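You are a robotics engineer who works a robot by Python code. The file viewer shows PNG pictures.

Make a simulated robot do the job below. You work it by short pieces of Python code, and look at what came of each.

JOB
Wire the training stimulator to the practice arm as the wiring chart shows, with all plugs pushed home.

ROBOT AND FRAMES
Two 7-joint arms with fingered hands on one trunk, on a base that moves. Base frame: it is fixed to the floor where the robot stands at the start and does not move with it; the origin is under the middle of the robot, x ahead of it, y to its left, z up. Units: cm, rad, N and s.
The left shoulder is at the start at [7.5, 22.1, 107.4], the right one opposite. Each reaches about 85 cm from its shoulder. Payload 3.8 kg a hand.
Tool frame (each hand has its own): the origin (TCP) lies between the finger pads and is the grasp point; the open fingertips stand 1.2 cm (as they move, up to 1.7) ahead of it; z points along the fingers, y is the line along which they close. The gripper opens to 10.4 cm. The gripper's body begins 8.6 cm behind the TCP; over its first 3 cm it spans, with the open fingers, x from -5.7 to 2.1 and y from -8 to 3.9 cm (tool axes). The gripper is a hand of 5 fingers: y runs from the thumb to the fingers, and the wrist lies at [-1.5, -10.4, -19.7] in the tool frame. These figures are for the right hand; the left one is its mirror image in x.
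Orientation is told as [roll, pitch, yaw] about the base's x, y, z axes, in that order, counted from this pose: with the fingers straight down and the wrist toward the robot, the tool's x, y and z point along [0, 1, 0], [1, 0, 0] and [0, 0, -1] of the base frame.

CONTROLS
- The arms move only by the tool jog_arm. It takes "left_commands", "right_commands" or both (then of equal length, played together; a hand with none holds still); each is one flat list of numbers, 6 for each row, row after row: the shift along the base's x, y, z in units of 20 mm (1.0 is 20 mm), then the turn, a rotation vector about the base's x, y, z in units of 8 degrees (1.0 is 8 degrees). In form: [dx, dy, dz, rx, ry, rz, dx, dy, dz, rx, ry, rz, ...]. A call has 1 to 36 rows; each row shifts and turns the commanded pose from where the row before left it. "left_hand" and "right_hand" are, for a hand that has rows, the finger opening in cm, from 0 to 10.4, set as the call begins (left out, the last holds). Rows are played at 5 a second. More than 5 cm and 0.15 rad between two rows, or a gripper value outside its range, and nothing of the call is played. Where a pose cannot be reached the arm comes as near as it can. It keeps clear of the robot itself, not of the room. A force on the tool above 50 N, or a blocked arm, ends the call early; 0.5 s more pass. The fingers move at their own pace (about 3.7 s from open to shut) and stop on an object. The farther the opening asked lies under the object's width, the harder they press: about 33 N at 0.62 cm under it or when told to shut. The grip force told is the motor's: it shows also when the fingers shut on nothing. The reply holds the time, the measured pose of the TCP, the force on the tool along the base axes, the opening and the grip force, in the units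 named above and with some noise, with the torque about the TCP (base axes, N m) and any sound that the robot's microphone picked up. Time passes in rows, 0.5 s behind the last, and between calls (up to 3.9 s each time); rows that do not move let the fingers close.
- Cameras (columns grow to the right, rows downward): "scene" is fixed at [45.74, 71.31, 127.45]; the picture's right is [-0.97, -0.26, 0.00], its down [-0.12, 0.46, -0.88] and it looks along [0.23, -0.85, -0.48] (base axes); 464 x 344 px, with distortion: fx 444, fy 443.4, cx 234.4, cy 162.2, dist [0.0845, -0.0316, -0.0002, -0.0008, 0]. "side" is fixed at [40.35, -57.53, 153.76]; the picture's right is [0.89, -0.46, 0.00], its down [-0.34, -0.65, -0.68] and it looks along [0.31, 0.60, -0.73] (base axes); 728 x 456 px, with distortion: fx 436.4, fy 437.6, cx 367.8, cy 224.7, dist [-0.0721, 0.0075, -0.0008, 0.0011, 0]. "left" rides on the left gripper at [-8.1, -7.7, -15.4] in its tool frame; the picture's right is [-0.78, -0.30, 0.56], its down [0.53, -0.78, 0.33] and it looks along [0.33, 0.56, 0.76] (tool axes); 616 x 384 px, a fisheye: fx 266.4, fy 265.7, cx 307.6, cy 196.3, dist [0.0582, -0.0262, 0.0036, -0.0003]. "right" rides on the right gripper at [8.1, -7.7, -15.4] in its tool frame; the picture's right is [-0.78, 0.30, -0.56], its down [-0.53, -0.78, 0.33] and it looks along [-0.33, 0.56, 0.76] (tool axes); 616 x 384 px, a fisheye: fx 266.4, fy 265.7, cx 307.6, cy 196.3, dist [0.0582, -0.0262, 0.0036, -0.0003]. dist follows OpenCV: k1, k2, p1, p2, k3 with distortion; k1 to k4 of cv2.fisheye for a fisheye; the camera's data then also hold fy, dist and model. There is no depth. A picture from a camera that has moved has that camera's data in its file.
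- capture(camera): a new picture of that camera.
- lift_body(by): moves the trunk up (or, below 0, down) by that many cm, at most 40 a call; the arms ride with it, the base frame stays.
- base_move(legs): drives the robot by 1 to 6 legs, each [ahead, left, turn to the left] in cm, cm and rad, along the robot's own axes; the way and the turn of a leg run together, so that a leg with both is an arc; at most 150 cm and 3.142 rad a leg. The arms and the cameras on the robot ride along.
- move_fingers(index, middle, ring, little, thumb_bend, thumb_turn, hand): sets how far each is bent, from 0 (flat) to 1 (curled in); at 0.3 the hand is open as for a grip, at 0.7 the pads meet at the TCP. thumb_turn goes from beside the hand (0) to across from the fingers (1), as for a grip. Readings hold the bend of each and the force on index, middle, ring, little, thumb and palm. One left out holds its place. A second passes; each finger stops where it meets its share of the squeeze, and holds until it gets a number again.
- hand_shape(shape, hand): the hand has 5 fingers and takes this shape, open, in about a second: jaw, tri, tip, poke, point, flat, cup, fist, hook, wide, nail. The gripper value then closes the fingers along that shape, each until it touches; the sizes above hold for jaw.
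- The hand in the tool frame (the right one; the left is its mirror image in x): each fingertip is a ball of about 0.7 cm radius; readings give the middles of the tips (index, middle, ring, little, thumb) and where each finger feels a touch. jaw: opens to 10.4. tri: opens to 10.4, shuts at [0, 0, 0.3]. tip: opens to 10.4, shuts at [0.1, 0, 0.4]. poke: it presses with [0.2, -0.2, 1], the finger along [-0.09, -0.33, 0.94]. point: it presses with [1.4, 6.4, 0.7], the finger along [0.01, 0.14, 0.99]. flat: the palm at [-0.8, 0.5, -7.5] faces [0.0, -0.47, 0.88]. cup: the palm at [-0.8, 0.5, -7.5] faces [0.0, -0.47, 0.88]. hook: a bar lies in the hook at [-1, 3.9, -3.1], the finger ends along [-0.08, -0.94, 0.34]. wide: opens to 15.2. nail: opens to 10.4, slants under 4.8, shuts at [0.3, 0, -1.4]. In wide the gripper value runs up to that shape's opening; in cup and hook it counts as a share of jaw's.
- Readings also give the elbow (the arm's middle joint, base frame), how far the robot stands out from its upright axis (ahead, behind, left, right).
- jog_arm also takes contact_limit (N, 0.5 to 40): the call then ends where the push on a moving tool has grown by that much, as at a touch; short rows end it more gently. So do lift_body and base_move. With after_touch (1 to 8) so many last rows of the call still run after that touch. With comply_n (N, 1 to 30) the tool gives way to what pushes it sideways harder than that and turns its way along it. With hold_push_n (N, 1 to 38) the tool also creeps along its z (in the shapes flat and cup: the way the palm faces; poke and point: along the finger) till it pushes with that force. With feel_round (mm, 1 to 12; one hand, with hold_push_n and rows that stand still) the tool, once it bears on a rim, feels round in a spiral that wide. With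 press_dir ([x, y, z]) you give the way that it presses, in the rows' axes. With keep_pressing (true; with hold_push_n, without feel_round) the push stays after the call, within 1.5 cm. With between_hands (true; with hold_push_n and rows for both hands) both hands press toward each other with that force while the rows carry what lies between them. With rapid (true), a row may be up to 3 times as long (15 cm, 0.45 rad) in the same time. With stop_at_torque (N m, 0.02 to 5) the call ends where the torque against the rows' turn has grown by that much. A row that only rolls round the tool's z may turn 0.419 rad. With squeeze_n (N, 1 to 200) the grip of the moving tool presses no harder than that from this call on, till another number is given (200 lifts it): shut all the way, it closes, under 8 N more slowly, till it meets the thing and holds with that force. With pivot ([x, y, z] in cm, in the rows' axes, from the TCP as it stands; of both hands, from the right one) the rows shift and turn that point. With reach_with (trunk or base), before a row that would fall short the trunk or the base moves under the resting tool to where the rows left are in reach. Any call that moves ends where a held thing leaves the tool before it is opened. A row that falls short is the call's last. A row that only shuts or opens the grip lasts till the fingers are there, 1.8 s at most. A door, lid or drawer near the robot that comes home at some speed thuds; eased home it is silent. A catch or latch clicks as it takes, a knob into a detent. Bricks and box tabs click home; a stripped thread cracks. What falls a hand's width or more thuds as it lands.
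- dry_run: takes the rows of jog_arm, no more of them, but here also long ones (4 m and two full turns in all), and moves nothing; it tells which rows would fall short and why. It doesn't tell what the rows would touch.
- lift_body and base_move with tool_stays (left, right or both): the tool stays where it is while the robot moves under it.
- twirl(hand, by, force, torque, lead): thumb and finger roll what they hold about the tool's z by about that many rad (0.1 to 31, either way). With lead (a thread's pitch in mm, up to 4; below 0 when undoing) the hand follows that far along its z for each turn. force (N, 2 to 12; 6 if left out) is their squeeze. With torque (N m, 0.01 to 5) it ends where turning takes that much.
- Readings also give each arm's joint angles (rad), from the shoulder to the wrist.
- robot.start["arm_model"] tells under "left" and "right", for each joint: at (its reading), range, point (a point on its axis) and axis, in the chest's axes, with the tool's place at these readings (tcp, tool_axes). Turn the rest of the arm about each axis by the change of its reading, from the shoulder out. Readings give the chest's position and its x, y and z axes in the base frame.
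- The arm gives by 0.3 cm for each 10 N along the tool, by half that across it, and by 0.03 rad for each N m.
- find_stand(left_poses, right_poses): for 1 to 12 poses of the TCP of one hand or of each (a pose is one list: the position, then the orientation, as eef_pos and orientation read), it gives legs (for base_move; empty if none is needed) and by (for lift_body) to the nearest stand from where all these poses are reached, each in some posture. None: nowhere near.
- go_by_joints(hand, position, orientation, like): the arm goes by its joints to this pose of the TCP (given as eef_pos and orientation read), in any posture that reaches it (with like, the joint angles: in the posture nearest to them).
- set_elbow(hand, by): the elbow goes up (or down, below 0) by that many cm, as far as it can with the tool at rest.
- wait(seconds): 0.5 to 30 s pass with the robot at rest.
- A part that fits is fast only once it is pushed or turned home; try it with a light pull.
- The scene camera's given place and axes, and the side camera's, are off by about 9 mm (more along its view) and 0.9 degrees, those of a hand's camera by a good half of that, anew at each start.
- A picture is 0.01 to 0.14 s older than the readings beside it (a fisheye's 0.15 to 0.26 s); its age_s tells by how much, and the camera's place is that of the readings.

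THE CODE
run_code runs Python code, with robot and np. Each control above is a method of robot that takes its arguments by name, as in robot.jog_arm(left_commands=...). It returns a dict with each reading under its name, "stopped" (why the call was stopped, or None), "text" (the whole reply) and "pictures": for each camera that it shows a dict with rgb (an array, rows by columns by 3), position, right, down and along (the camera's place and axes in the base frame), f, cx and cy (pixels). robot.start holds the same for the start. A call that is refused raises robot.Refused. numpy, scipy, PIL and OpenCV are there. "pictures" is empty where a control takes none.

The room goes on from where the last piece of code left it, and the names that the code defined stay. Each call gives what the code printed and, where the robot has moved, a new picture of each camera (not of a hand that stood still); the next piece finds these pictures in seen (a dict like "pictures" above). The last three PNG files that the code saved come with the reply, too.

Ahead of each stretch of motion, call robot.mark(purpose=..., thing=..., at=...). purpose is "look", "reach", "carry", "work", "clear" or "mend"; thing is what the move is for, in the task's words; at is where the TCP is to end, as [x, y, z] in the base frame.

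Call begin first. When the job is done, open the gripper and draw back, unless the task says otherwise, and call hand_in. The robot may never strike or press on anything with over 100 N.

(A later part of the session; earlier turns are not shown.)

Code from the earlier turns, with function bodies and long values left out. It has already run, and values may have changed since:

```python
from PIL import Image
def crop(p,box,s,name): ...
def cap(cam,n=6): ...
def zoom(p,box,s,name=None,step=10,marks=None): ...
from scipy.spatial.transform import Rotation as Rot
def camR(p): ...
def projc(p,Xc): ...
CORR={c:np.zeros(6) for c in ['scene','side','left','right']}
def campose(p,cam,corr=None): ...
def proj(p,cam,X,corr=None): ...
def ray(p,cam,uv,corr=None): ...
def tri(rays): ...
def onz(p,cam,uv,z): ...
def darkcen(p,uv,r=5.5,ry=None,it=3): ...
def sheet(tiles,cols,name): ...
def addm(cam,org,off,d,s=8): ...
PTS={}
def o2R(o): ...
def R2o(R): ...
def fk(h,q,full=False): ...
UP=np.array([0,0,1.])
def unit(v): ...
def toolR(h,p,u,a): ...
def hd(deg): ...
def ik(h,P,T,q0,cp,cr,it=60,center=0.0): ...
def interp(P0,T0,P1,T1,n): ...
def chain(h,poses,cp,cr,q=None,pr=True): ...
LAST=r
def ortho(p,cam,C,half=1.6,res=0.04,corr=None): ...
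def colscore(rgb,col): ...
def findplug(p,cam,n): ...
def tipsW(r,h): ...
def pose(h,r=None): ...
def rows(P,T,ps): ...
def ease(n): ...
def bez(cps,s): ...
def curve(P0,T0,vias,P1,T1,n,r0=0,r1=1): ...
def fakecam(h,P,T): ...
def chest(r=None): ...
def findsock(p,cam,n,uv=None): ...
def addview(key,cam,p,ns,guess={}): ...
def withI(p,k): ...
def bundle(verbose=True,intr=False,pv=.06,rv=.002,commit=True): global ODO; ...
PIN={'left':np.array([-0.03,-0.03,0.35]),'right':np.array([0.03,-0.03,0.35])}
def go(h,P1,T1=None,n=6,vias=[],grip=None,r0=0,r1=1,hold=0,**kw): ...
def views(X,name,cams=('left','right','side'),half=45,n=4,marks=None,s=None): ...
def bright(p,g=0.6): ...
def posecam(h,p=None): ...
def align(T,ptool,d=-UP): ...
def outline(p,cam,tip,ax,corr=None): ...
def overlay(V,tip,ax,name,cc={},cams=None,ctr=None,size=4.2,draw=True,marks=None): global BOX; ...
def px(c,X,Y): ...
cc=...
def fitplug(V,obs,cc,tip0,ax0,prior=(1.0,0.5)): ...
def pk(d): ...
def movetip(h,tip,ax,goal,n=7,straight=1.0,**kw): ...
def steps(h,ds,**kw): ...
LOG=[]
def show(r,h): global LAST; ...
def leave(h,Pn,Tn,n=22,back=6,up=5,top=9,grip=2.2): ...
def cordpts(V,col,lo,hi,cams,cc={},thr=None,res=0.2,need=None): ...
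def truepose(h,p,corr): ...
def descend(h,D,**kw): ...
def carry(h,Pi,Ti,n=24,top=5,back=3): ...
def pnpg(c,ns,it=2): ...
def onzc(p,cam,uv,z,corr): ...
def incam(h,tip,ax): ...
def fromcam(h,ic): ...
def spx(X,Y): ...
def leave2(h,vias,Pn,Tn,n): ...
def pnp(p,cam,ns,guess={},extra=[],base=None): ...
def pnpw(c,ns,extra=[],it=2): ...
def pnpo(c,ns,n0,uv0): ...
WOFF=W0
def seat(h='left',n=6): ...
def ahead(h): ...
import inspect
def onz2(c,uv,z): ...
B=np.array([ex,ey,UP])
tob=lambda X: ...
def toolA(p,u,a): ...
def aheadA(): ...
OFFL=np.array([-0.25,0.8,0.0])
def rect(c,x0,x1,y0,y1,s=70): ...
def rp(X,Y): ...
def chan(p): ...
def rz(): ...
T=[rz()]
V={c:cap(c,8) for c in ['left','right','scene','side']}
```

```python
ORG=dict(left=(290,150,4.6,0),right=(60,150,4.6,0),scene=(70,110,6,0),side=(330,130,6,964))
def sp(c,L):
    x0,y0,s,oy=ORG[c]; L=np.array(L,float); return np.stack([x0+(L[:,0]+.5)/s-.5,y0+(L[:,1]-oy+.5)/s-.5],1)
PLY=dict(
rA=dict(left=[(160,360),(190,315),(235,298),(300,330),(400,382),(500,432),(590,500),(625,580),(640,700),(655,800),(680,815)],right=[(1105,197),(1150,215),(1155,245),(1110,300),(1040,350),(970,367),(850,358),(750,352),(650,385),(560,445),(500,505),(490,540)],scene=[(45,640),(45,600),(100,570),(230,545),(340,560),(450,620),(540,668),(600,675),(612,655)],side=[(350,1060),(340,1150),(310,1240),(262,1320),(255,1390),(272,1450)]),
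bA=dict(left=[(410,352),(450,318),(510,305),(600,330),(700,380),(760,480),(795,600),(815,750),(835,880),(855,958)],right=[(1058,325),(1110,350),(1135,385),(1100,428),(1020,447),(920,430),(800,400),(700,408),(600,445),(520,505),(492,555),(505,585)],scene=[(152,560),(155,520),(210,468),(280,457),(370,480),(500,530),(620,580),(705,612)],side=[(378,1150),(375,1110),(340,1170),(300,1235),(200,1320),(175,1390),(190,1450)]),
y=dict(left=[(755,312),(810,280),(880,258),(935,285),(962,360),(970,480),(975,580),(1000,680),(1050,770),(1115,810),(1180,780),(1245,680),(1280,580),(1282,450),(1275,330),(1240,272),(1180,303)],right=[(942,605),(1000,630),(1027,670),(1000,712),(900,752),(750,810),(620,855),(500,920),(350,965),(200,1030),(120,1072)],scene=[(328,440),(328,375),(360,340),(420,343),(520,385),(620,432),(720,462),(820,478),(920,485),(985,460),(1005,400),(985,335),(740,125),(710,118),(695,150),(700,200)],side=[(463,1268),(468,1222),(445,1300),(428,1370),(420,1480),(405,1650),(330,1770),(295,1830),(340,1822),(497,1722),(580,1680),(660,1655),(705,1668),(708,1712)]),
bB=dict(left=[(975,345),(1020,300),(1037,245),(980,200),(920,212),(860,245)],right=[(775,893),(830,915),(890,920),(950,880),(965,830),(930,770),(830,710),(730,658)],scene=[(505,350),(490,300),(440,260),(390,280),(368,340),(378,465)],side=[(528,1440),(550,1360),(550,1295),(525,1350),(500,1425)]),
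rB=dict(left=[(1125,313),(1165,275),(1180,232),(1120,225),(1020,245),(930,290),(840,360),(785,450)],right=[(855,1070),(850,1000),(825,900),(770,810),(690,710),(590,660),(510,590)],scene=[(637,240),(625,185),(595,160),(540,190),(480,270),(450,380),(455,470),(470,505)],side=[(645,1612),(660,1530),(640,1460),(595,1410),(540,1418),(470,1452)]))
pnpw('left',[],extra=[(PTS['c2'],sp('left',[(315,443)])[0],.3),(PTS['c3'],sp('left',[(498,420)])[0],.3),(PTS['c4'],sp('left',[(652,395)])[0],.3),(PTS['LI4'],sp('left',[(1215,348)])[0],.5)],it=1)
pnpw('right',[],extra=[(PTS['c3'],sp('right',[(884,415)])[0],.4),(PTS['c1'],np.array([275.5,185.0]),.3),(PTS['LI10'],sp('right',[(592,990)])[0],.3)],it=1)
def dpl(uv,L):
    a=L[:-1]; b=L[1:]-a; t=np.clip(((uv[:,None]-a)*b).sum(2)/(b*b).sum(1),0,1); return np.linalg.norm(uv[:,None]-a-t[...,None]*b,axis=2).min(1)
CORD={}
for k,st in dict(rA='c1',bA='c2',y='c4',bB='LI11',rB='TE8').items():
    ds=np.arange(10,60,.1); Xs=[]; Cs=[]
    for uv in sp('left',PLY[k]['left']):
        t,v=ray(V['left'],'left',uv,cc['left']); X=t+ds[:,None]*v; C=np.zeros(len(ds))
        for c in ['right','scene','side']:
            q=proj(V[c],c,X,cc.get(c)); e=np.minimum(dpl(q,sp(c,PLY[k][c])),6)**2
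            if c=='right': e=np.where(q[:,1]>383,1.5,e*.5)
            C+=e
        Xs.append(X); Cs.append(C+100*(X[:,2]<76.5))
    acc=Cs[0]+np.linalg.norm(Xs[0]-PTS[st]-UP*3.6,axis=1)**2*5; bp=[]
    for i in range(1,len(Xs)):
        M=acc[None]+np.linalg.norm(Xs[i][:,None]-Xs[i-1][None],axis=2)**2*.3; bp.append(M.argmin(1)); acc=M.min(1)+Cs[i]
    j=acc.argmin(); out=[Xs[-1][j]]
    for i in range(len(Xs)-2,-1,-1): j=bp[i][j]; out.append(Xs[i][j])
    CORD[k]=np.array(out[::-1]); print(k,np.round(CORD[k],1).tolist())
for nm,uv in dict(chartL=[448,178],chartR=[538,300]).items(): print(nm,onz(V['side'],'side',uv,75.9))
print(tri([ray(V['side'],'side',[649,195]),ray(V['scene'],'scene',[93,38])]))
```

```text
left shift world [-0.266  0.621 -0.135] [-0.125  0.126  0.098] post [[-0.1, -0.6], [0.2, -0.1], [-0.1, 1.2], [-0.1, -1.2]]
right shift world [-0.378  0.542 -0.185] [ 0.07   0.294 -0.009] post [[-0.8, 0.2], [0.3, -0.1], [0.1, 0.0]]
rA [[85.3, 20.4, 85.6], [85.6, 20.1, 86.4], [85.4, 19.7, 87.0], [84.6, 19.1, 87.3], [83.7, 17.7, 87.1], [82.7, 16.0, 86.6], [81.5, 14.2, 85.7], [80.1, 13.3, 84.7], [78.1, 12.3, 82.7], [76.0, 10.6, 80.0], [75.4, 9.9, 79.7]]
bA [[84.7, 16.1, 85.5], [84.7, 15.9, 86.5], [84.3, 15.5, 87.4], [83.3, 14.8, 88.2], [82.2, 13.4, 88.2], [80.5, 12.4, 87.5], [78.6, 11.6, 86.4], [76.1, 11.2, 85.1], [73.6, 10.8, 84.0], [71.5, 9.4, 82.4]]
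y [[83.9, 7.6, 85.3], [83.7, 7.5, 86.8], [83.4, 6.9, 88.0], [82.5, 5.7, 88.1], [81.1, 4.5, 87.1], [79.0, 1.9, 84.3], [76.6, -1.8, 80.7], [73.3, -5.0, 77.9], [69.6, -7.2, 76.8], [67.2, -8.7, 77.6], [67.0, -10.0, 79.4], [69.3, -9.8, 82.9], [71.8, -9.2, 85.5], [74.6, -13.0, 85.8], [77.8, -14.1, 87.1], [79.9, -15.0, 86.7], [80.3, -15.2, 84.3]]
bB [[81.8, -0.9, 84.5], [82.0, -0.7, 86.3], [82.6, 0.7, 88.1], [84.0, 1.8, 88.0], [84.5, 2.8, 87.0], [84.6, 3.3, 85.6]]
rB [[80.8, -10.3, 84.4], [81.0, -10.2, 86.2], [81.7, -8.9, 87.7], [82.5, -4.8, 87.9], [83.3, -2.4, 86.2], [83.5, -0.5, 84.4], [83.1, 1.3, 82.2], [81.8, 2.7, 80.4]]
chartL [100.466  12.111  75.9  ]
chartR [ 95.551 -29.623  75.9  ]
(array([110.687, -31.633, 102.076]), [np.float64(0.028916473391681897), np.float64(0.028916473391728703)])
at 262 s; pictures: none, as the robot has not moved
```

```python
def handmodel(h):
    ch=[[(.05,1.7,.4,.8),(.6,2.7,-1.3,.85),(1.,3.3,-3.3,.95),(1.3,2.2,-7.8,1.1),(.3,-3,-12,1.8)],
        [(-.75,-.3,-5.3,.7),(-.8,.5,-3.3,.85),(-.85,2.7,-2.4,1.),(-.9,2.8,-7.2,1.1),(-1.2,-3,-12,2.)],
        [(-2.45,-.65,-6,.7),(-2.55,.2,-4,.85),(-2.75,2.4,-3.1,1.),(-3,2.4,-7.7,1.1),(-2.5,-3,-12,2.)],
        [(-3.7,-.8,-6.5,.7),(-3.9,.1,-4.9,.85),(-4.3,1.8,-4.4,.95),(-4.8,1.5,-8.3,1.),(-3.6,-3,-12,1.8)],
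        [(0,-1.8,.3,.85),(.5,-3.2,-1.8,1.15),(.7,-4.1,-5,1.6),(.3,-4.3,-8.5,2.),(-1.5,-6.5,-15,3.3),(-1.5,-10.4,-19.7,5.)],
        [(8.1,-7.7,-15.4,2.2),(8.1,-8.5,-16.5,2.),(1,-10,-19,1.)]]
    out=[]
    for c in ch:
        c=np.array(c,float)
        for a,b in zip(c[:-1],c[1:]): out+=[a+(b-a)*t for t in np.linspace(0,1,int(np.linalg.norm((b-a)[:3])/.8)+2)]
    out=np.array(out)
    if h=='left': out[:,0]*=-1
    return out
HM={h:handmodel(h) for h in('left','right')}
def dens(L,s=.5): return np.vstack([np.linspace(a,b,int(np.linalg.norm(b-a)/s)+2) for a,b in zip(L[:-1],L[1:])])
CD={k:dens(v) for k,v in CORD.items()}; CALL=np.vstack(list(CD.values()))
PLUGS=['c1','c2','c4','LI11','TE8','TE5']
def sdbox(X,lo,hi):
    q=np.maximum(np.array(lo)-X,X-np.array(hi)); return np.linalg.norm(np.maximum(q,0),axis=1)+np.minimum(q.max(1),0)
cn=unit(np.cross(np.array([4.9,41.7,0]),np.array([15.1,-2,26.2]))); cn*=-np.sign(cn[0])
def clear(h,P,T,own=None):
    X=P+HM[h][:,:3]@T.T; r=HM[h][:,3]; Xb=(X-PTS['c1'])@B.T
    hard=np.minimum.reduce([sdbox(Xb,[-6.9,-15.7,-6],[6,3,0]),sdbox(Xb,[-5.2,-62,-6],[4,-17,-1]),X[:,2]-77,(X-[95.55,-29.6,75.9])@cn])-r
    pl=np.vstack([PTS[k]+UP*np.arange(0,3.1,.5)[:,None] for k in PLUGS if k!=own])
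    hp=(np.linalg.norm(X[:,None]-pl,axis=2).min(1)-r-.6).min()
    dc=(np.linalg.norm(X[:,None]-CALL,axis=2)-r[:,None]-.2).min(0)
    return hard.min(),hp,dc.min(),CALL[dc.argmin()]
def toolF(h,fam,deg,a):
    if fam=='B': return toolR(h,-UP,hd(deg),a)
    return toolR('right' if h=='left' else 'left',-UP,hd(deg),a)
cp=np.array(LAST['chest position']); cr=np.array(LAST['chest axes']).T
RES={}
for s_ in ['c4','TE8','TE5']:
    res=[]
    for h in('left','right'):
      for fam in 'AB':
        for deg in range(60,330,10):
          for a in (35,45,55,65):
            T_=toolF(h,fam,deg,a); P_=PTS[s_]+UP*1.6-T_@PIN[h]
            hd_,hp,dc,w=clear(h,P_,T_,s_)
            if hd_<.45 or hp<.5: continue
            dr=unit(hd(deg)*.85+UP*.5); da=min(clear(h,P_+dr*t,T_,s_)[2] for t in(1.5,3,5,7))
            q,e,m,el=ik(h,P_,T_,LAST[h+'_joint angles'],cp,cr,40,.05)
            res.append((min(dc,da),h,fam,deg,a,hd_,hp,dc,da,e,m,el))
    res.sort(key=lambda r:-r[0]); RES[s_]=res; print(s_)
    for r_ in [r for r in res if r[9]<.02][:14]: print('  ',r_[1:5],np.round(r_[5:11],2),np.round(r_[11]))
    print('  unreachable best:',[(r[1:5],round(r[0],1),round(r[9],2)) for r in res if r[9]>=.02][:8])
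Pr_,Tr_=truepose('right',V['right'],cc['right']); Pl_,Tl_=truepose('left',V['left'],cc['left'])
sheet([zoom(bright(V['scene'],.7),(160,60,340,200),5,None,20,proj(V['scene'],'scene',Pr_+HM['right'][:,:3]@Tr_.T)),zoom(bright(V['side'],.7),(240,70,420,210),5,None,20,proj(V['side'],'side',np.vstack([Pr_+HM['right'][:,:3]@Tr_.T,Pl_+HM['left'][:,:3]@Tl_.T])))],2,'v116.png')
```

```text
c4
   ('left', 'B', 200, 65) [ 0.74  3.65 -0.4  -0.57  0.    0.57] [ 55.  41. 112.]
   ('right', 'B', 200, 65) [ 0.74  3.26 -0.05 -0.58  0.    0.77] [ 57. -27. 106.]
   ('right', 'A', 210, 65) [ 0.76  3.06 -0.65 -0.66  0.    0.13] [ 55. -16.  92.]
   ('left', 'B', 220, 65) [ 0.74  3.89 -0.48 -0.66  0.    0.36] [ 56.  36. 117.]
   ('left', 'B', 250, 65) [ 0.74  5.26 -0.67 -0.65  0.    0.28] [ 57.  29. 119.]
   ('right', 'A', 190, 45) [ 0.76  3.82 -0.68 -0.68  0.    0.09] [ 52. -13.  88.]
   ('left', 'A', 200, 65) [ 0.76  4.09 -0.46 -0.69  0.01  0.  ] [ 59.  21. 106.]
   ('left', 'B', 220, 35) [ 0.75  1.92 -0.61 -0.69  0.    0.28] [ 58.  31. 116.]
   ('left', 'B', 210, 65) [ 0.74  3.67 -0.42 -0.69  0.    0.44] [ 56.  39. 115.]
   ('right', 'B', 200, 55) [ 0.75  2.72 -0.14 -0.7   0.    0.78] [ 56. -30. 107.]
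   ('right', 'B', 140, 65) [ 0.74  3.06  0.04 -0.71  0.    0.79] [ 58. -26. 104.]
   ('left', 'B', 200, 55) [ 0.75  3.26 -0.51 -0.72  0.    0.46] [ 55.  40. 113.]
   ('left', 'B', 230, 65) [ 0.74  4.29 -0.67 -0.73  0.    0.32] [ 56.  34. 118.]
   ('left', 'B', 210, 55) [ 0.75  3.16 -0.52 -0.73  0.    0.38] [ 56.  38. 115.]
  unreachable best: [(('right', 'A', 60, 65), np.float64(-0.2), np.float64(0.37)), (('left', 'B', 60, 65), np.float64(-0.5), np.float64(0.27)), (('left', 'A', 200, 45), np.float64(-0.6), np.float64(0.09)), (('left', 'B', 90, 45), np.float64(-0.6), np.float64(0.17)), (('left', 'A', 200, 55), np.float64(-0.6), np.float64(0.23)), (('left', 'B', 60, 55), np.float64(-0.6), np.float64(0.33)), (('left', 'B', 310, 35), np.float64(-0.7), np.float64(0.37)), (('left', 'A', 210, 65), np.float64(-0.7), np.float64(0.04))]
TE8
   ('left', 'B', 140, 35) [0.76 1.85 0.85 0.65 0.   0.74] [56. 34. 95.]
   ('left', 'B', 140, 45) [0.76 2.13 0.46 0.92 0.   0.68] [57. 32. 98.]
   ('left', 'A', 140, 45) [0.77 2.07 0.2  0.52 0.01 0.  ] [51. 21. 88.]
   ('left', 'B', 150, 45) [0.76 1.93 0.54 0.13 0.   0.72] [ 58.  33. 100.]
   ('left', 'B', 150, 55) [0.75 1.93 0.12 0.41 0.   0.63] [ 58.  31. 102.]
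   ('left', 'B', 140, 55) [0.75 2.14 0.08 1.05 0.   0.58] [ 58.  29. 100.]
   ('left', 'B', 130, 45) [0.76 1.91 0.05 0.66 0.   0.6 ] [57. 30. 97.]
   ('right', 'A', 140, 45) [0.77 2.11 0.05 0.7  0.   0.13] [ 59. -16. 111.]
   ('left', 'B', 160, 65) [ 0.75  1.3  -0.    0.18  0.    0.57] [ 59.  29. 104.]
   ('left', 'B', 150, 65) [ 0.75  1.64 -0.02  0.72  0.    0.52] [ 59.  27. 103.]
   ('right', 'A', 150, 45) [ 0.77  1.76  0.09 -0.04  0.    0.21] [ 59. -18. 113.]
   ('left', 'B', 160, 55) [ 0.75  1.54  0.15 -0.13  0.    0.65] [ 59.  31. 104.]
   ('right', 'A', 150, 55) [ 0.78  1.55 -0.14  0.1   0.    0.17] [ 59. -19. 113.]
   ('left', 'A', 60, 65) [ 0.77  2.99 -0.16 -0.32  0.    0.55] [ 59.  29. 111.]
  unreachable best: [(('left', 'A', 130, 45), np.float64(0.2), np.float64(1.05)), (('left', 'B', 270, 35), np.float64(-0.1), np.float64(4.76)), (('left', 'A', 140, 55), np.float64(-0.1), np.float64(0.14)), (('right', 'A', 160, 65), np.float64(-0.3), np.float64(0.08)), (('left', 'A', 120, 45), np.float64(-0.5), np.float64(0.96)), (('left', 'B', 80, 55), np.float64(-0.5), np.float64(0.48)), (('left', 'B', 270, 45), np.float64(-0.5), np.float64(1.08)), (('right', 'A', 90, 65), np.float64(-0.5), np.float64(0.21))]
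TE5
   ('right', 'A', 320, 45) [0.77 2.11 1.39 1.45 0.   0.43] [ 53. -34. 101.]
   ('right', 'A', 310, 45) [0.77 2.35 1.37 1.42 0.   0.45] [ 50. -38. 101.]
   ('right', 'A', 300, 45) [0.77 2.63 1.35 1.4  0.   0.49] [ 47. -40. 101.]
   ('right', 'A', 320, 55) [0.77 2.   1.35 1.45 0.   0.54] [ 51. -37. 103.]
   ('right', 'A', 290, 45) [0.77 2.93 1.33 1.37 0.   0.56] [ 45. -42. 102.]
   ('right', 'A', 310, 55) [0.77 2.36 1.32 1.42 0.   0.58] [ 49. -39. 103.]
   ('right', 'A', 280, 45) [0.77 3.23 1.32 1.35 0.   0.7 ] [ 43. -43. 102.]
   ('right', 'A', 270, 45) [0.77 3.53 1.32 1.33 0.   0.74] [ 41. -44. 103.]
   ('right', 'A', 320, 65) [0.77 1.73 1.31 1.44 0.   0.66] [ 50. -38. 104.]
   ('right', 'A', 260, 45) [0.77 3.65 1.32 1.31 0.   0.62] [ 40. -45. 103.]
   ('right', 'A', 300, 55) [0.77 2.64 1.31 1.39 0.   0.67] [ 47. -41. 103.]
   ('right', 'A', 310, 65) [0.77 2.19 1.29 1.41 0.   0.76] [ 48. -40. 104.]
   ('right', 'A', 290, 55) [0.77 2.93 1.29 1.36 0.   0.81] [ 45. -42. 103.]
   ('right', 'A', 280, 55) [0.77 3.23 1.28 1.34 0.   0.81] [ 43. -43. 103.]
  unreachable best: [(('left', 'B', 320, 35), np.float64(1.4), np.float64(0.97)), (('left', 'A', 320, 45), np.float64(1.4), np.float64(0.67)), (('left', 'A', 310, 45), np.float64(1.4), np.float64(0.74)), (('left', 'B', 310, 35), np.float64(1.4), np.float64(0.95)), (('left', 'A', 320, 55), np.float64(1.4), np.float64(0.6)), (('left', 'A', 300, 45), np.float64(1.4), np.float64(0.82)), (('left', 'A', 320, 65), np.float64(1.4), np.float64(0.51)), (('left', 'A', 310, 55), np.float64(1.4), np.float64(0.66))]
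at 262 s; pictures: v116.png
```

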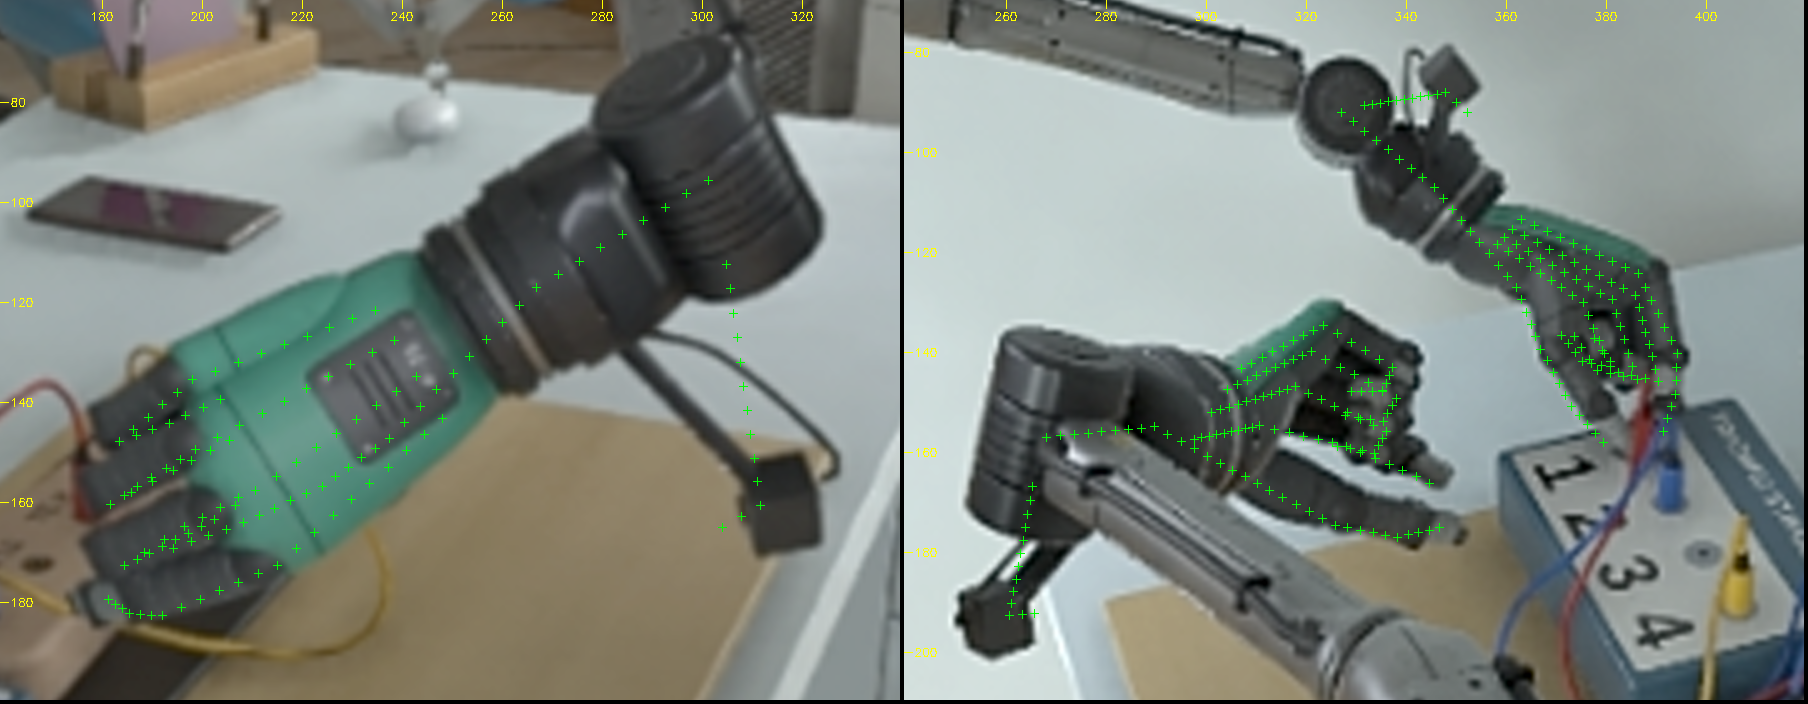

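```python
def approach(h,G,Tn,dr,n,vias=[],L=7,start=None):
    P0,T0=start or pose(h)
    cps=[P0]+list(vias)+[G+dr*L*1.5,G+dr*L*.6,G]; ss=np.linspace(0,1,300); pp=np.array([bez(cps,s) for s in ss])
    Lc=np.concatenate([[0],np.cumsum(np.linalg.norm(np.diff(pp,axis=0),axis=1))]); tot=Lc[-1]; Lc/=tot
    w=np.minimum(1,np.minimum((np.arange(n)+1.5)/3,(n-np.arange(n))/6.0)); sv=np.cumsum(w)/w.sum()
    rv=Rot.from_matrix(Tn@T0.T).as_rotvec(); r1=1-4/tot
    return [(bez(cps,np.interp(s,Lc,ss)),Rot.from_rotvec(rv*min(1,s/r1)).as_matrix()@T0) for s in sv]
def pad(a,b):
    n=max(len(a),len(b)); return a+[0.]*(n-len(a)),b+[0.]*(n-len(b))
def mx(a):
    A=np.array(a).reshape(-1,6); return len(A),round(np.linalg.norm(A[:,:3],axis=1).max()*2,2),round(np.linalg.norm(A[:,3:],axis=1).max()*8,2)
OFFR=np.array([-0.15,0.45,-0.3])
T4=toolF('right','B',177,38); G4=PTS['c4']+UP*1.7-T4@PIN['right']-OFFR
PR,TR=pose('right')
psr=approach('right',G4,T4,unit(hd(177)*.87+UP*.5),17,L=6); rr=rows(PR,TR,psr)
for P_,T_ in psr: c_=clear('right',P_+OFFR,T_,'c4'); print(np.round(P_,1),np.round(c_[:3],1),np.round(c_[3],1))
PL,TL=pose('left'); Tpk=o2R([-0.271,-0.415,-0.7])
ll,psl=leave2('left',[PL+[-1,10,5]],np.array([80.,42.,91.]),Tpk,13)
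print([np.round(clear('left',P_+OFFL,T_,'c1')[:3],1).tolist() for P_,T_ in psl])
ll,rr=pad(ll,[0.]*12+rr); print(mx(ll),mx(rr))
print(robot.dry_run(left_commands=ll,right_commands=rr)['text'])
```

```text
[70.3 10.7 91.3] [10.2 14.1  6.4] [74.  10.9 84.2]
[71.1 10.3 90.9] [ 9.4 13.3  5.6] [74.4 10.9 84.4]
[72.1  9.8 90.4] [ 8.5 12.4  4.7] [74.8 11.  84.6]
[73.   9.4 89.9] [ 7.6 11.6  3.8] [75.7 11.1 84.9]
[74.   9.  89.3] [ 6.7 10.7  2.9] [76.1 11.2 85.1]
[75.   8.7 88.8] [5.9 9.9 2.1] [76.9 11.4 85.6]
[76.   8.4 88.3] [5.2 9.1 1.3] [77.4 11.4 85.8]
[77.   8.1 87.7] [4.6 8.3 0.7] [77.8 11.5 86. ]
[78.   7.9 87.1] [4.  7.4 0.2] [77.8 11.5 86. ]
[79.   7.7 86.6] [ 3.5  6.6 -0.2] [77.8 11.5 86. ]
[80.1  7.5 86. ] [ 2.9  5.7 -0.5] [78.2 11.6 86.2]
[81.1  7.4 85.4] [ 2.3  4.9 -0.7] [78.2 11.6 86.2]
[81.9  7.3 84.9] [ 1.8  4.3 -0.7] [78.2 11.6 86.2]
[82.6  7.3 84.5] [ 1.4  4.  -0.5] [78.2 11.6 86.2]
[83.1  7.3 84.3] [ 1.1  3.8 -0.6] [80.2  3.4 85.8]
[83.5  7.3 84.1] [ 0.9  3.6 -0.7] [80.2  3.4 85.8]
[83.6  7.2 84. ] [ 0.9  3.5 -0.8] [80.2  3.4 85.8]
[[0.3, 3.4, 1.9], [0.3, 3.4, 1.9], [0.3, 3.4, 1.9], [0.5, 3.8, 1.9], [0.9, 4.6, 2.0], [1.4, 5.6, 2.4], [2.2, 6.9, 3.2], [3.7, 8.5, 4.5], [5.3, 10.1, 6.1], [7.0, 11.8, 7.8], [8.7, 13.6, 9.5], [9.9, 15.3, 11.3], [10.4, 17.1, 13.1], [10.8, 18.9, 15.0], [11.2, 20.7, 16.8], [11.6, 22.5, 18.6], [11.9, 23.9, 20.0], [12.1, 24.8, 20.9], [12.2, 25.3, 21.4]]
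(19, np.float64(1.92), np.float64(4.92)) (19, np.float64(1.18), np.float64(1.4))
every row is in reach
left fingertips at the last pose, as now bent (base frame): [[80.7, 41.1, 90.6], [79.8, 45.2, 95.4], [80.8, 46.8, 95.5], [81.4, 47.9, 95.7], [79.1, 42.2, 89.9]]
right fingertips at the last pose, as now bent (base frame): [[84.2, 9.3, 83.7], [80.5, 7.0, 87.5], [80.9, 6.6, 89.3], [81.1, 6.5, 90.7], [83.9, 5.2, 83.8]]
at 262 s; pictures: scene, side
```

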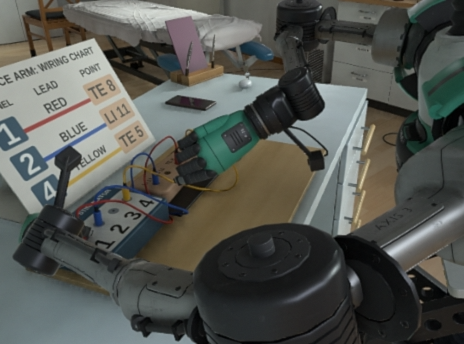

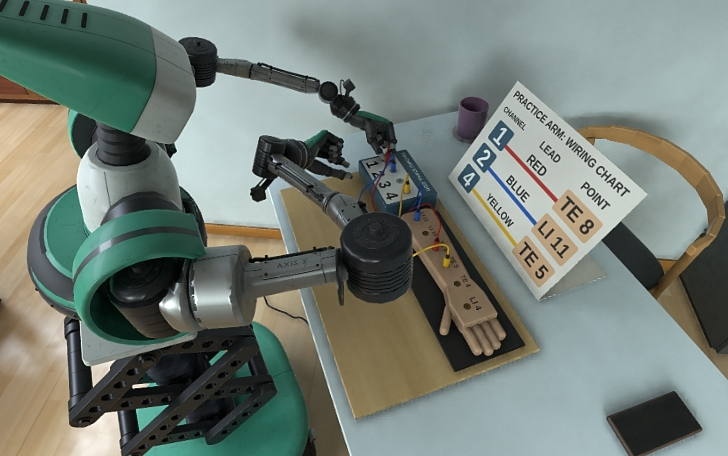

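```python
ll[2]+=0.1; ll[8]+=0.05
psr=approach('right',G4,T4,unit(hd(184)*.87+UP*.5),17,L=6); ll,rr=pad(ll,[0.]*12+rows(PR,TR,psr))
robot.mark(purpose='reach',thing='yellow plug in channel 4 (to check it with a light pull)',at=[float(v) for v in G4])
r=robot.jog_arm(left_commands=ll,right_commands=rr,left_hand=2.1,right_hand=2.0); show(r,'left'); show(r,'right')
V={c:cap(c,6) for c in ['right','left','scene','side']}
for c in('left','right'): cc[c]=CORR[c]+np.concatenate([camR(V[c]).T@WOFF,np.zeros(3)])
overlay(V,PTS['c4'],-UP,'v117.png',cc,['right','left','scene','side'],draw=False,size=6,ctr=PTS['c4']+UP*2)
```

```text
t 266.6 stopped: None
  pos [80.03, 41.91, 91.03] [-0.264, -0.412, -0.702] F [-0.1, -0.6, 0.1] meanF None tq [-0.01, 0.01, 0.0]
  open 2.22 grip 0.0 [0.0, 0.0, 0.1, 0.0, 0.1, 0.1] touch None tips [0.01, 1.79, 0.43] [0.03, -1.81, 0.36] elbow [38.42, 55.03, 105.7]
t 266.6 stopped: None
  pos [83.86, 7.23, 83.87] [-0.908, 0.002, 1.517] F [-0.2, -0.1, 0.5] meanF None tq [0.04, 0.03, 0.03]
  open 2.15 grip 0.1 [0.1, 0.1, 0.0, 0.0, 0.0, 0.0] touch None tips [-0.01, 1.62, 0.39] [-0.03, -1.79, 0.27] elbow [55.47, -31.63, 105.51]
at 267 s; pictures: scene, right, left, side, v117.png
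```

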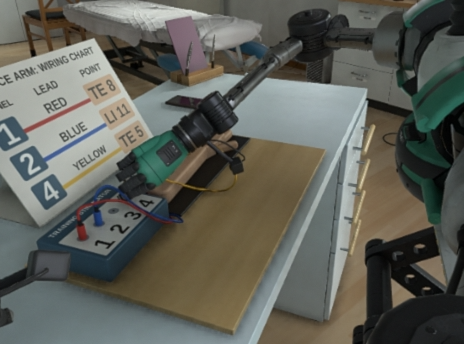

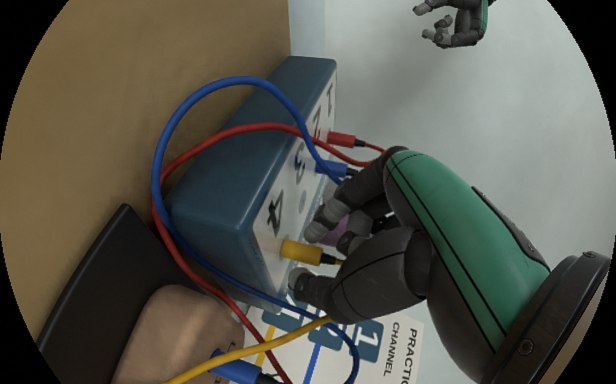

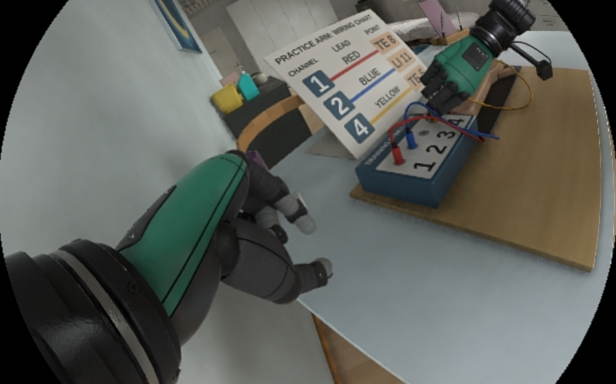

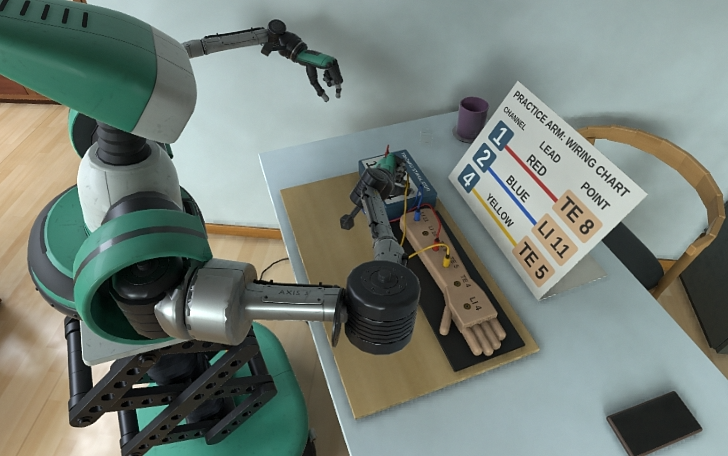

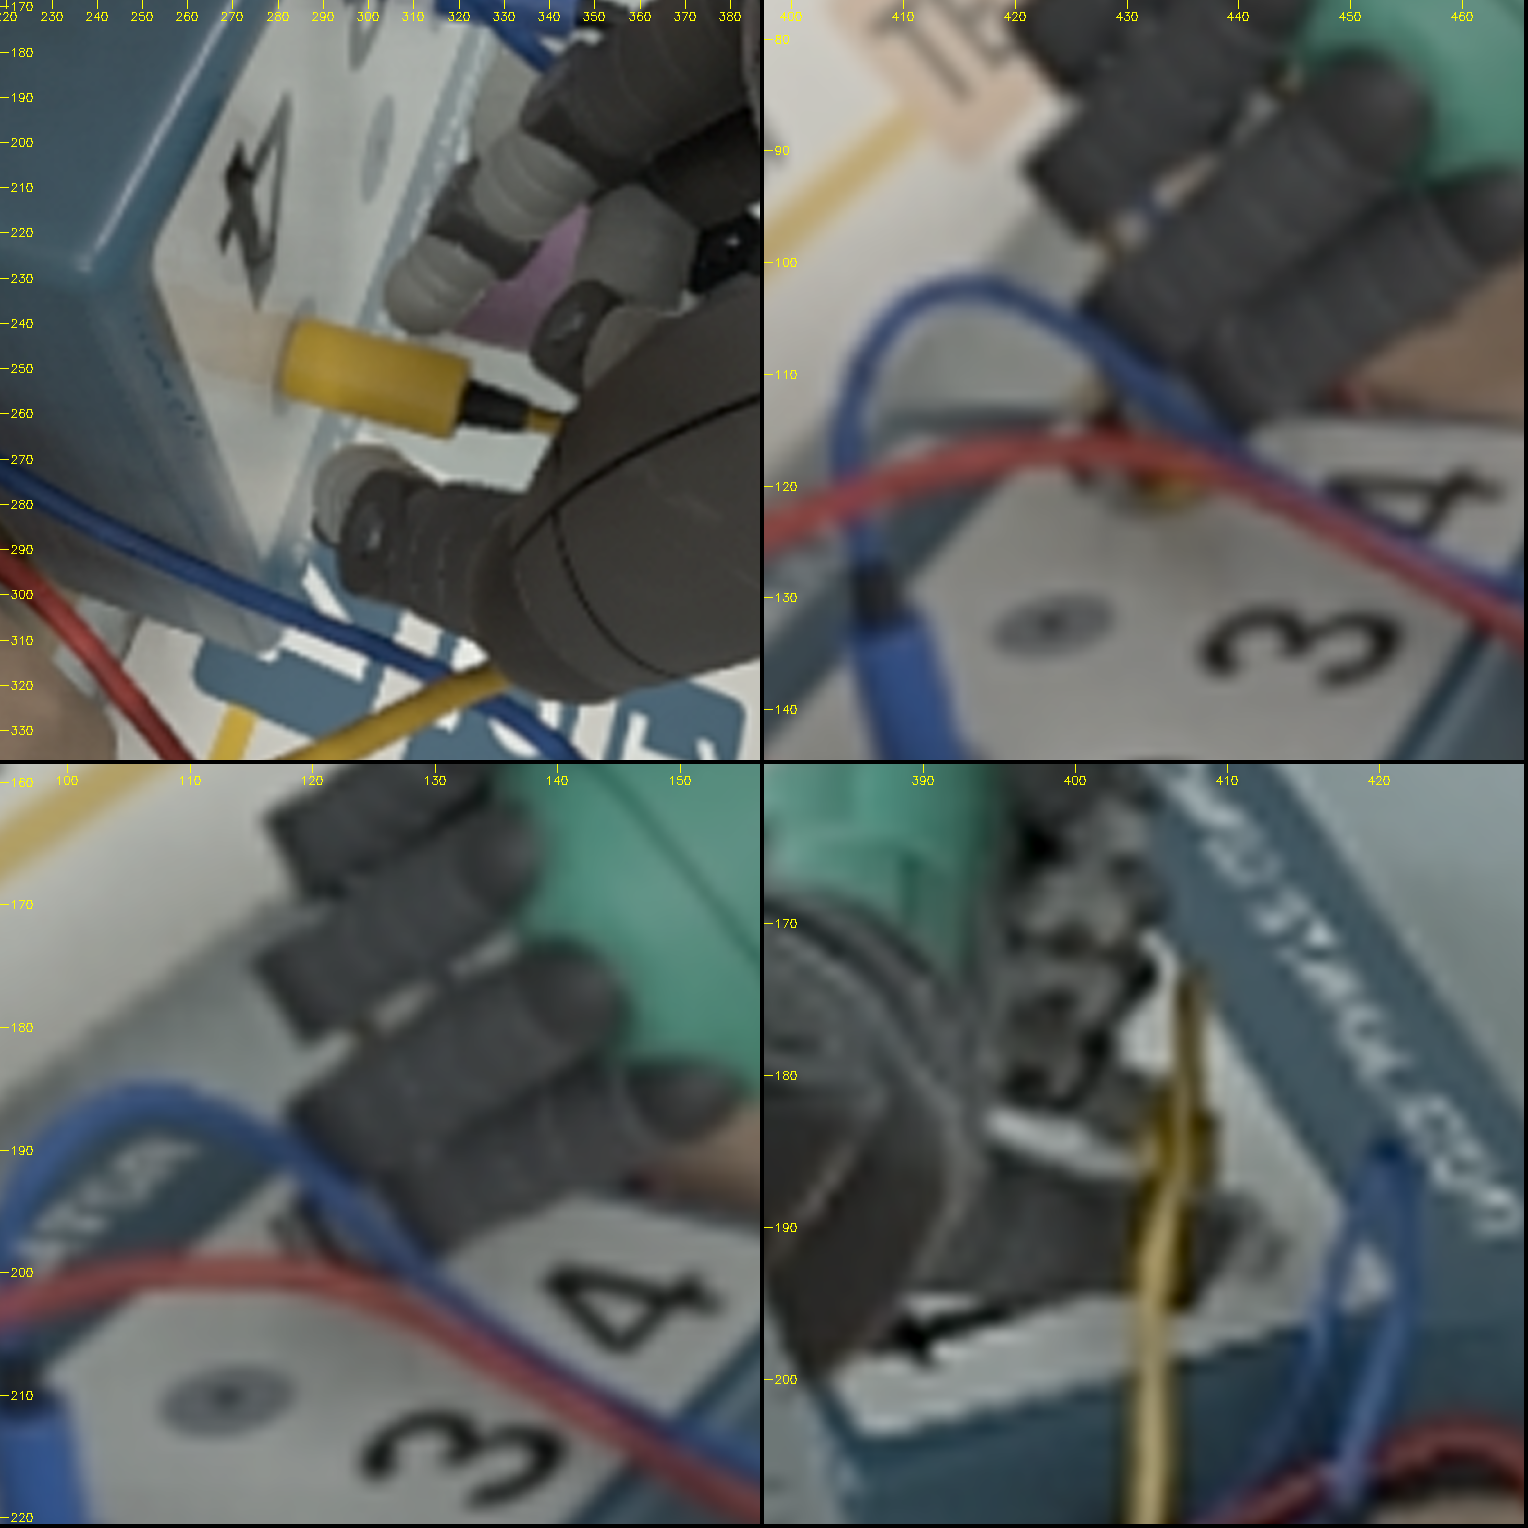

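```python
robot.mark(purpose='work',thing='yellow plug in channel 4 (light pull check)',at=[83.75,7.35,84.2])
d=steps('right',[(-0.12,0.12,0.1)]+[(0,0,0)]*5,right_hand=0,squeeze_n=20); a=ahead('right'); print(a)
T=[seat('right')]
if a is not None and abs(a)<0.15:
    d=steps('right',[(0,0,0.07)]*3+[(0,0,0)]*4); print(ahead('right')); T.append(seat('right'))
sheet(T,2,'v118.png')
```

```text
t 268.3 stopped: None
  pos [83.53, 7.37, 83.92] [-0.907, 0.003, 1.517] F [-0.4, -1.5, -0.7] meanF [0.07, -1.03, 0.01] tq [0.01, 0.02, 0.02]
  open 0.69 grip 20.3 [19.1, 0.0, 0.1, 0.0, 20.1, 0.1] touch [[0.09, 0.7, 0.39], None, None, None, [0.02, -0.48, 0.3]] tips [0.1, 1.04, 0.37] [-0.04, -1.09, 0.25] elbow [55.47, -31.63, 105.51]
  moved [-0.33  0.14  0.05]
0.014315000000000005
t 269.8 stopped: None
  pos [83.81, 7.14, 84.05] [-0.906, 0.002, 1.516] F [-0.4, -1.0, -6.9] meanF [-0.65, -0.75, -5.8] tq [-0.02, 0.07, 0.02]
  open 0.65 grip 20.0 [18.9, 0.0, 0.1, 0.0, 19.6, 0.0] touch [[0.15, 0.73, 0.32], None, None, None, [0.1, -0.47, 0.25]] tips [0.1, 1.04, 0.37] [0.09, -0.98, 0.29] elbow [55.36, -31.61, 105.42]
  moved [ 0.28 -0.23  0.13]
-0.054074999999999984
at 270 s; pictures: scene, right, side, v118.png
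```

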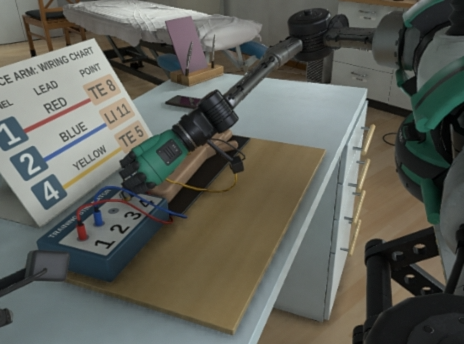

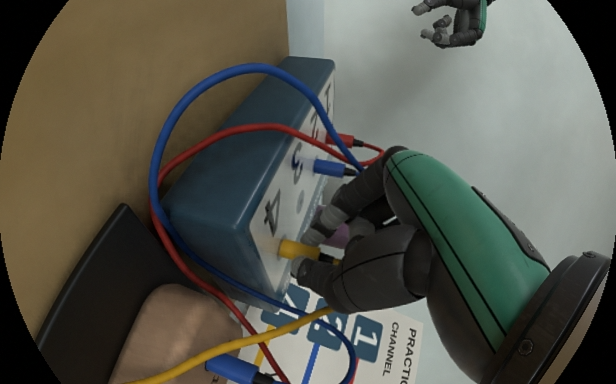

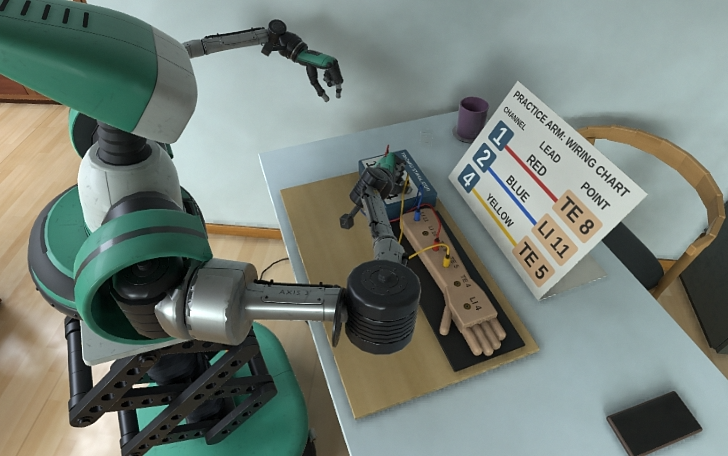

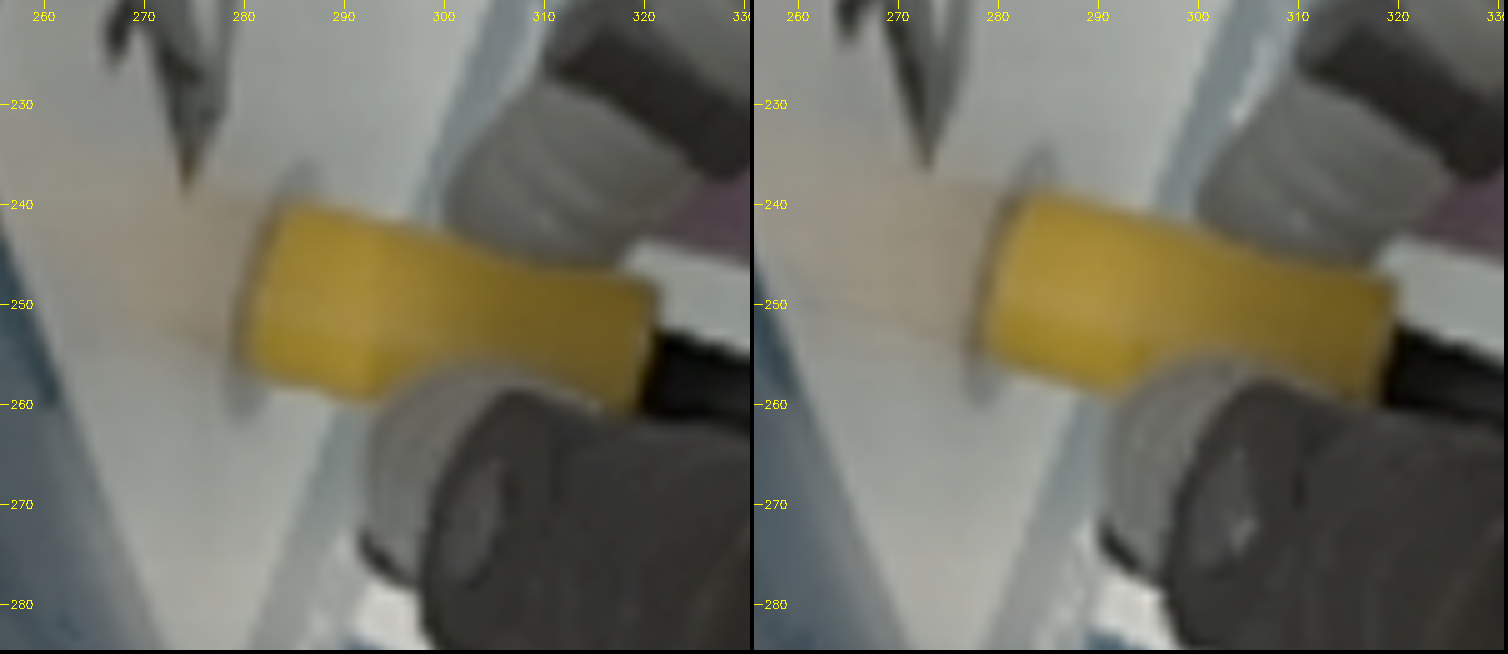

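```python
d=steps('right',[(0,0,-0.16)]+[(0,0,0)]*2)
if LAST['right_mean force'][2]<-2.0: d=steps('right',[(0,0,-0.16)]+[(0,0,0)]*2)
Image.fromarray(seat('right')).save('v119.png')
for r_ in [r for r in RES['TE5'] if r[9]<.02 and r[2]=='B'][:14]: print('  ',r_[1:5],np.round(r_[5:11],2),np.round(r_[11]))
```

```text
t 270.5 stopped: None
  pos [83.8, 7.13, 84.03] [-0.907, 0.002, 1.516] F [0.5, 0.0, -3.4] meanF [-0.57, -0.27, -4.38] tq [-0.01, 0.03, 0.01]
  open 0.68 grip 20.2 [19.2, 0.1, 0.0, 0.0, 19.4, 0.0] touch [[0.07, 0.69, 0.34], None, None, None, [0.1, -0.44, 0.35]] tips [0.1, 1.04, 0.37] [0.09, -0.98, 0.29] elbow [55.5, -31.7, 105.99]
  moved [-0.01 -0.01 -0.02]
t 271.3 stopped: None
  pos [83.58, 7.2, 83.94] [-0.909, -0.001, 1.516] F [0.8, 0.3, -0.3] meanF [0.06, -0.4, 0.44] tq [-0.03, 0.05, -0.05]
  open 0.66 grip 20.3 [19.6, 0.1, 0.0, 0.0, 19.5, 0.0] touch [[0.13, 0.7, 0.38], None, None, None, [0.04, -0.44, 0.25]] tips [0.1, 1.04, 0.37] [0.04, -1.03, 0.24] elbow [55.44, -31.65, 105.6]
  moved [-0.22  0.07 -0.09]
   ('left', 'B', 220, 35) [0.76 2.41 0.59 1.07 0.   0.  ] [ 56.  13. 107.]
   ('right', 'B', 260, 35) [0.76 3.6  0.57 1.32 0.   0.09] [ 57. -28. 106.]
   ('right', 'B', 250, 35) [0.76 3.3  0.21 1.31 0.   0.06] [ 55. -32. 109.]
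   ('left', 'B', 240, 65) [0.75 2.98 0.11 0.68 0.   0.  ] [ 56.  13. 110.]
   ('right', 'B', 80, 65) [0.75 2.62 0.06 0.41 0.   0.32] [ 54. -34. 102.]
   ('left', 'B', 220, 45) [ 0.75  2.4  -0.04  0.62  0.    0.  ] [ 56.  13. 111.]
   ('left', 'B', 230, 55) [ 0.75  2.68 -0.05  0.98  0.    0.  ] [ 56.  13. 110.]
   ('right', 'B', 80, 55) [ 0.75  2.22 -0.   -0.1   0.    0.21] [ 55. -31. 103.]
   ('right', 'B', 260, 45) [ 0.75  3.61 -0.16  1.11  0.    0.06] [ 57. -28. 108.]
   ('right', 'B', 240, 35) [ 0.76  3.   -0.18  1.01  0.    0.05] [ 53. -35. 111.]
   ('right', 'B', 90, 55) [ 0.75  1.85 -0.26 -0.31  0.    0.33] [ 54. -33. 103.]
   ('left', 'B', 210, 35) [ 0.76  2.14 -0.33  0.12  0.    0.03] [ 56.  14. 111.]
   ('right', 'B', 70, 65) [ 0.75  1.98  0.06 -0.39  0.    0.2 ] [ 55. -32. 102.]
   ('right', 'B', 70, 55) [ 0.75  1.52  0.03 -0.4   0.    0.11] [ 56. -29. 102.]
at 271 s; pictures: scene, side, v119.png
```

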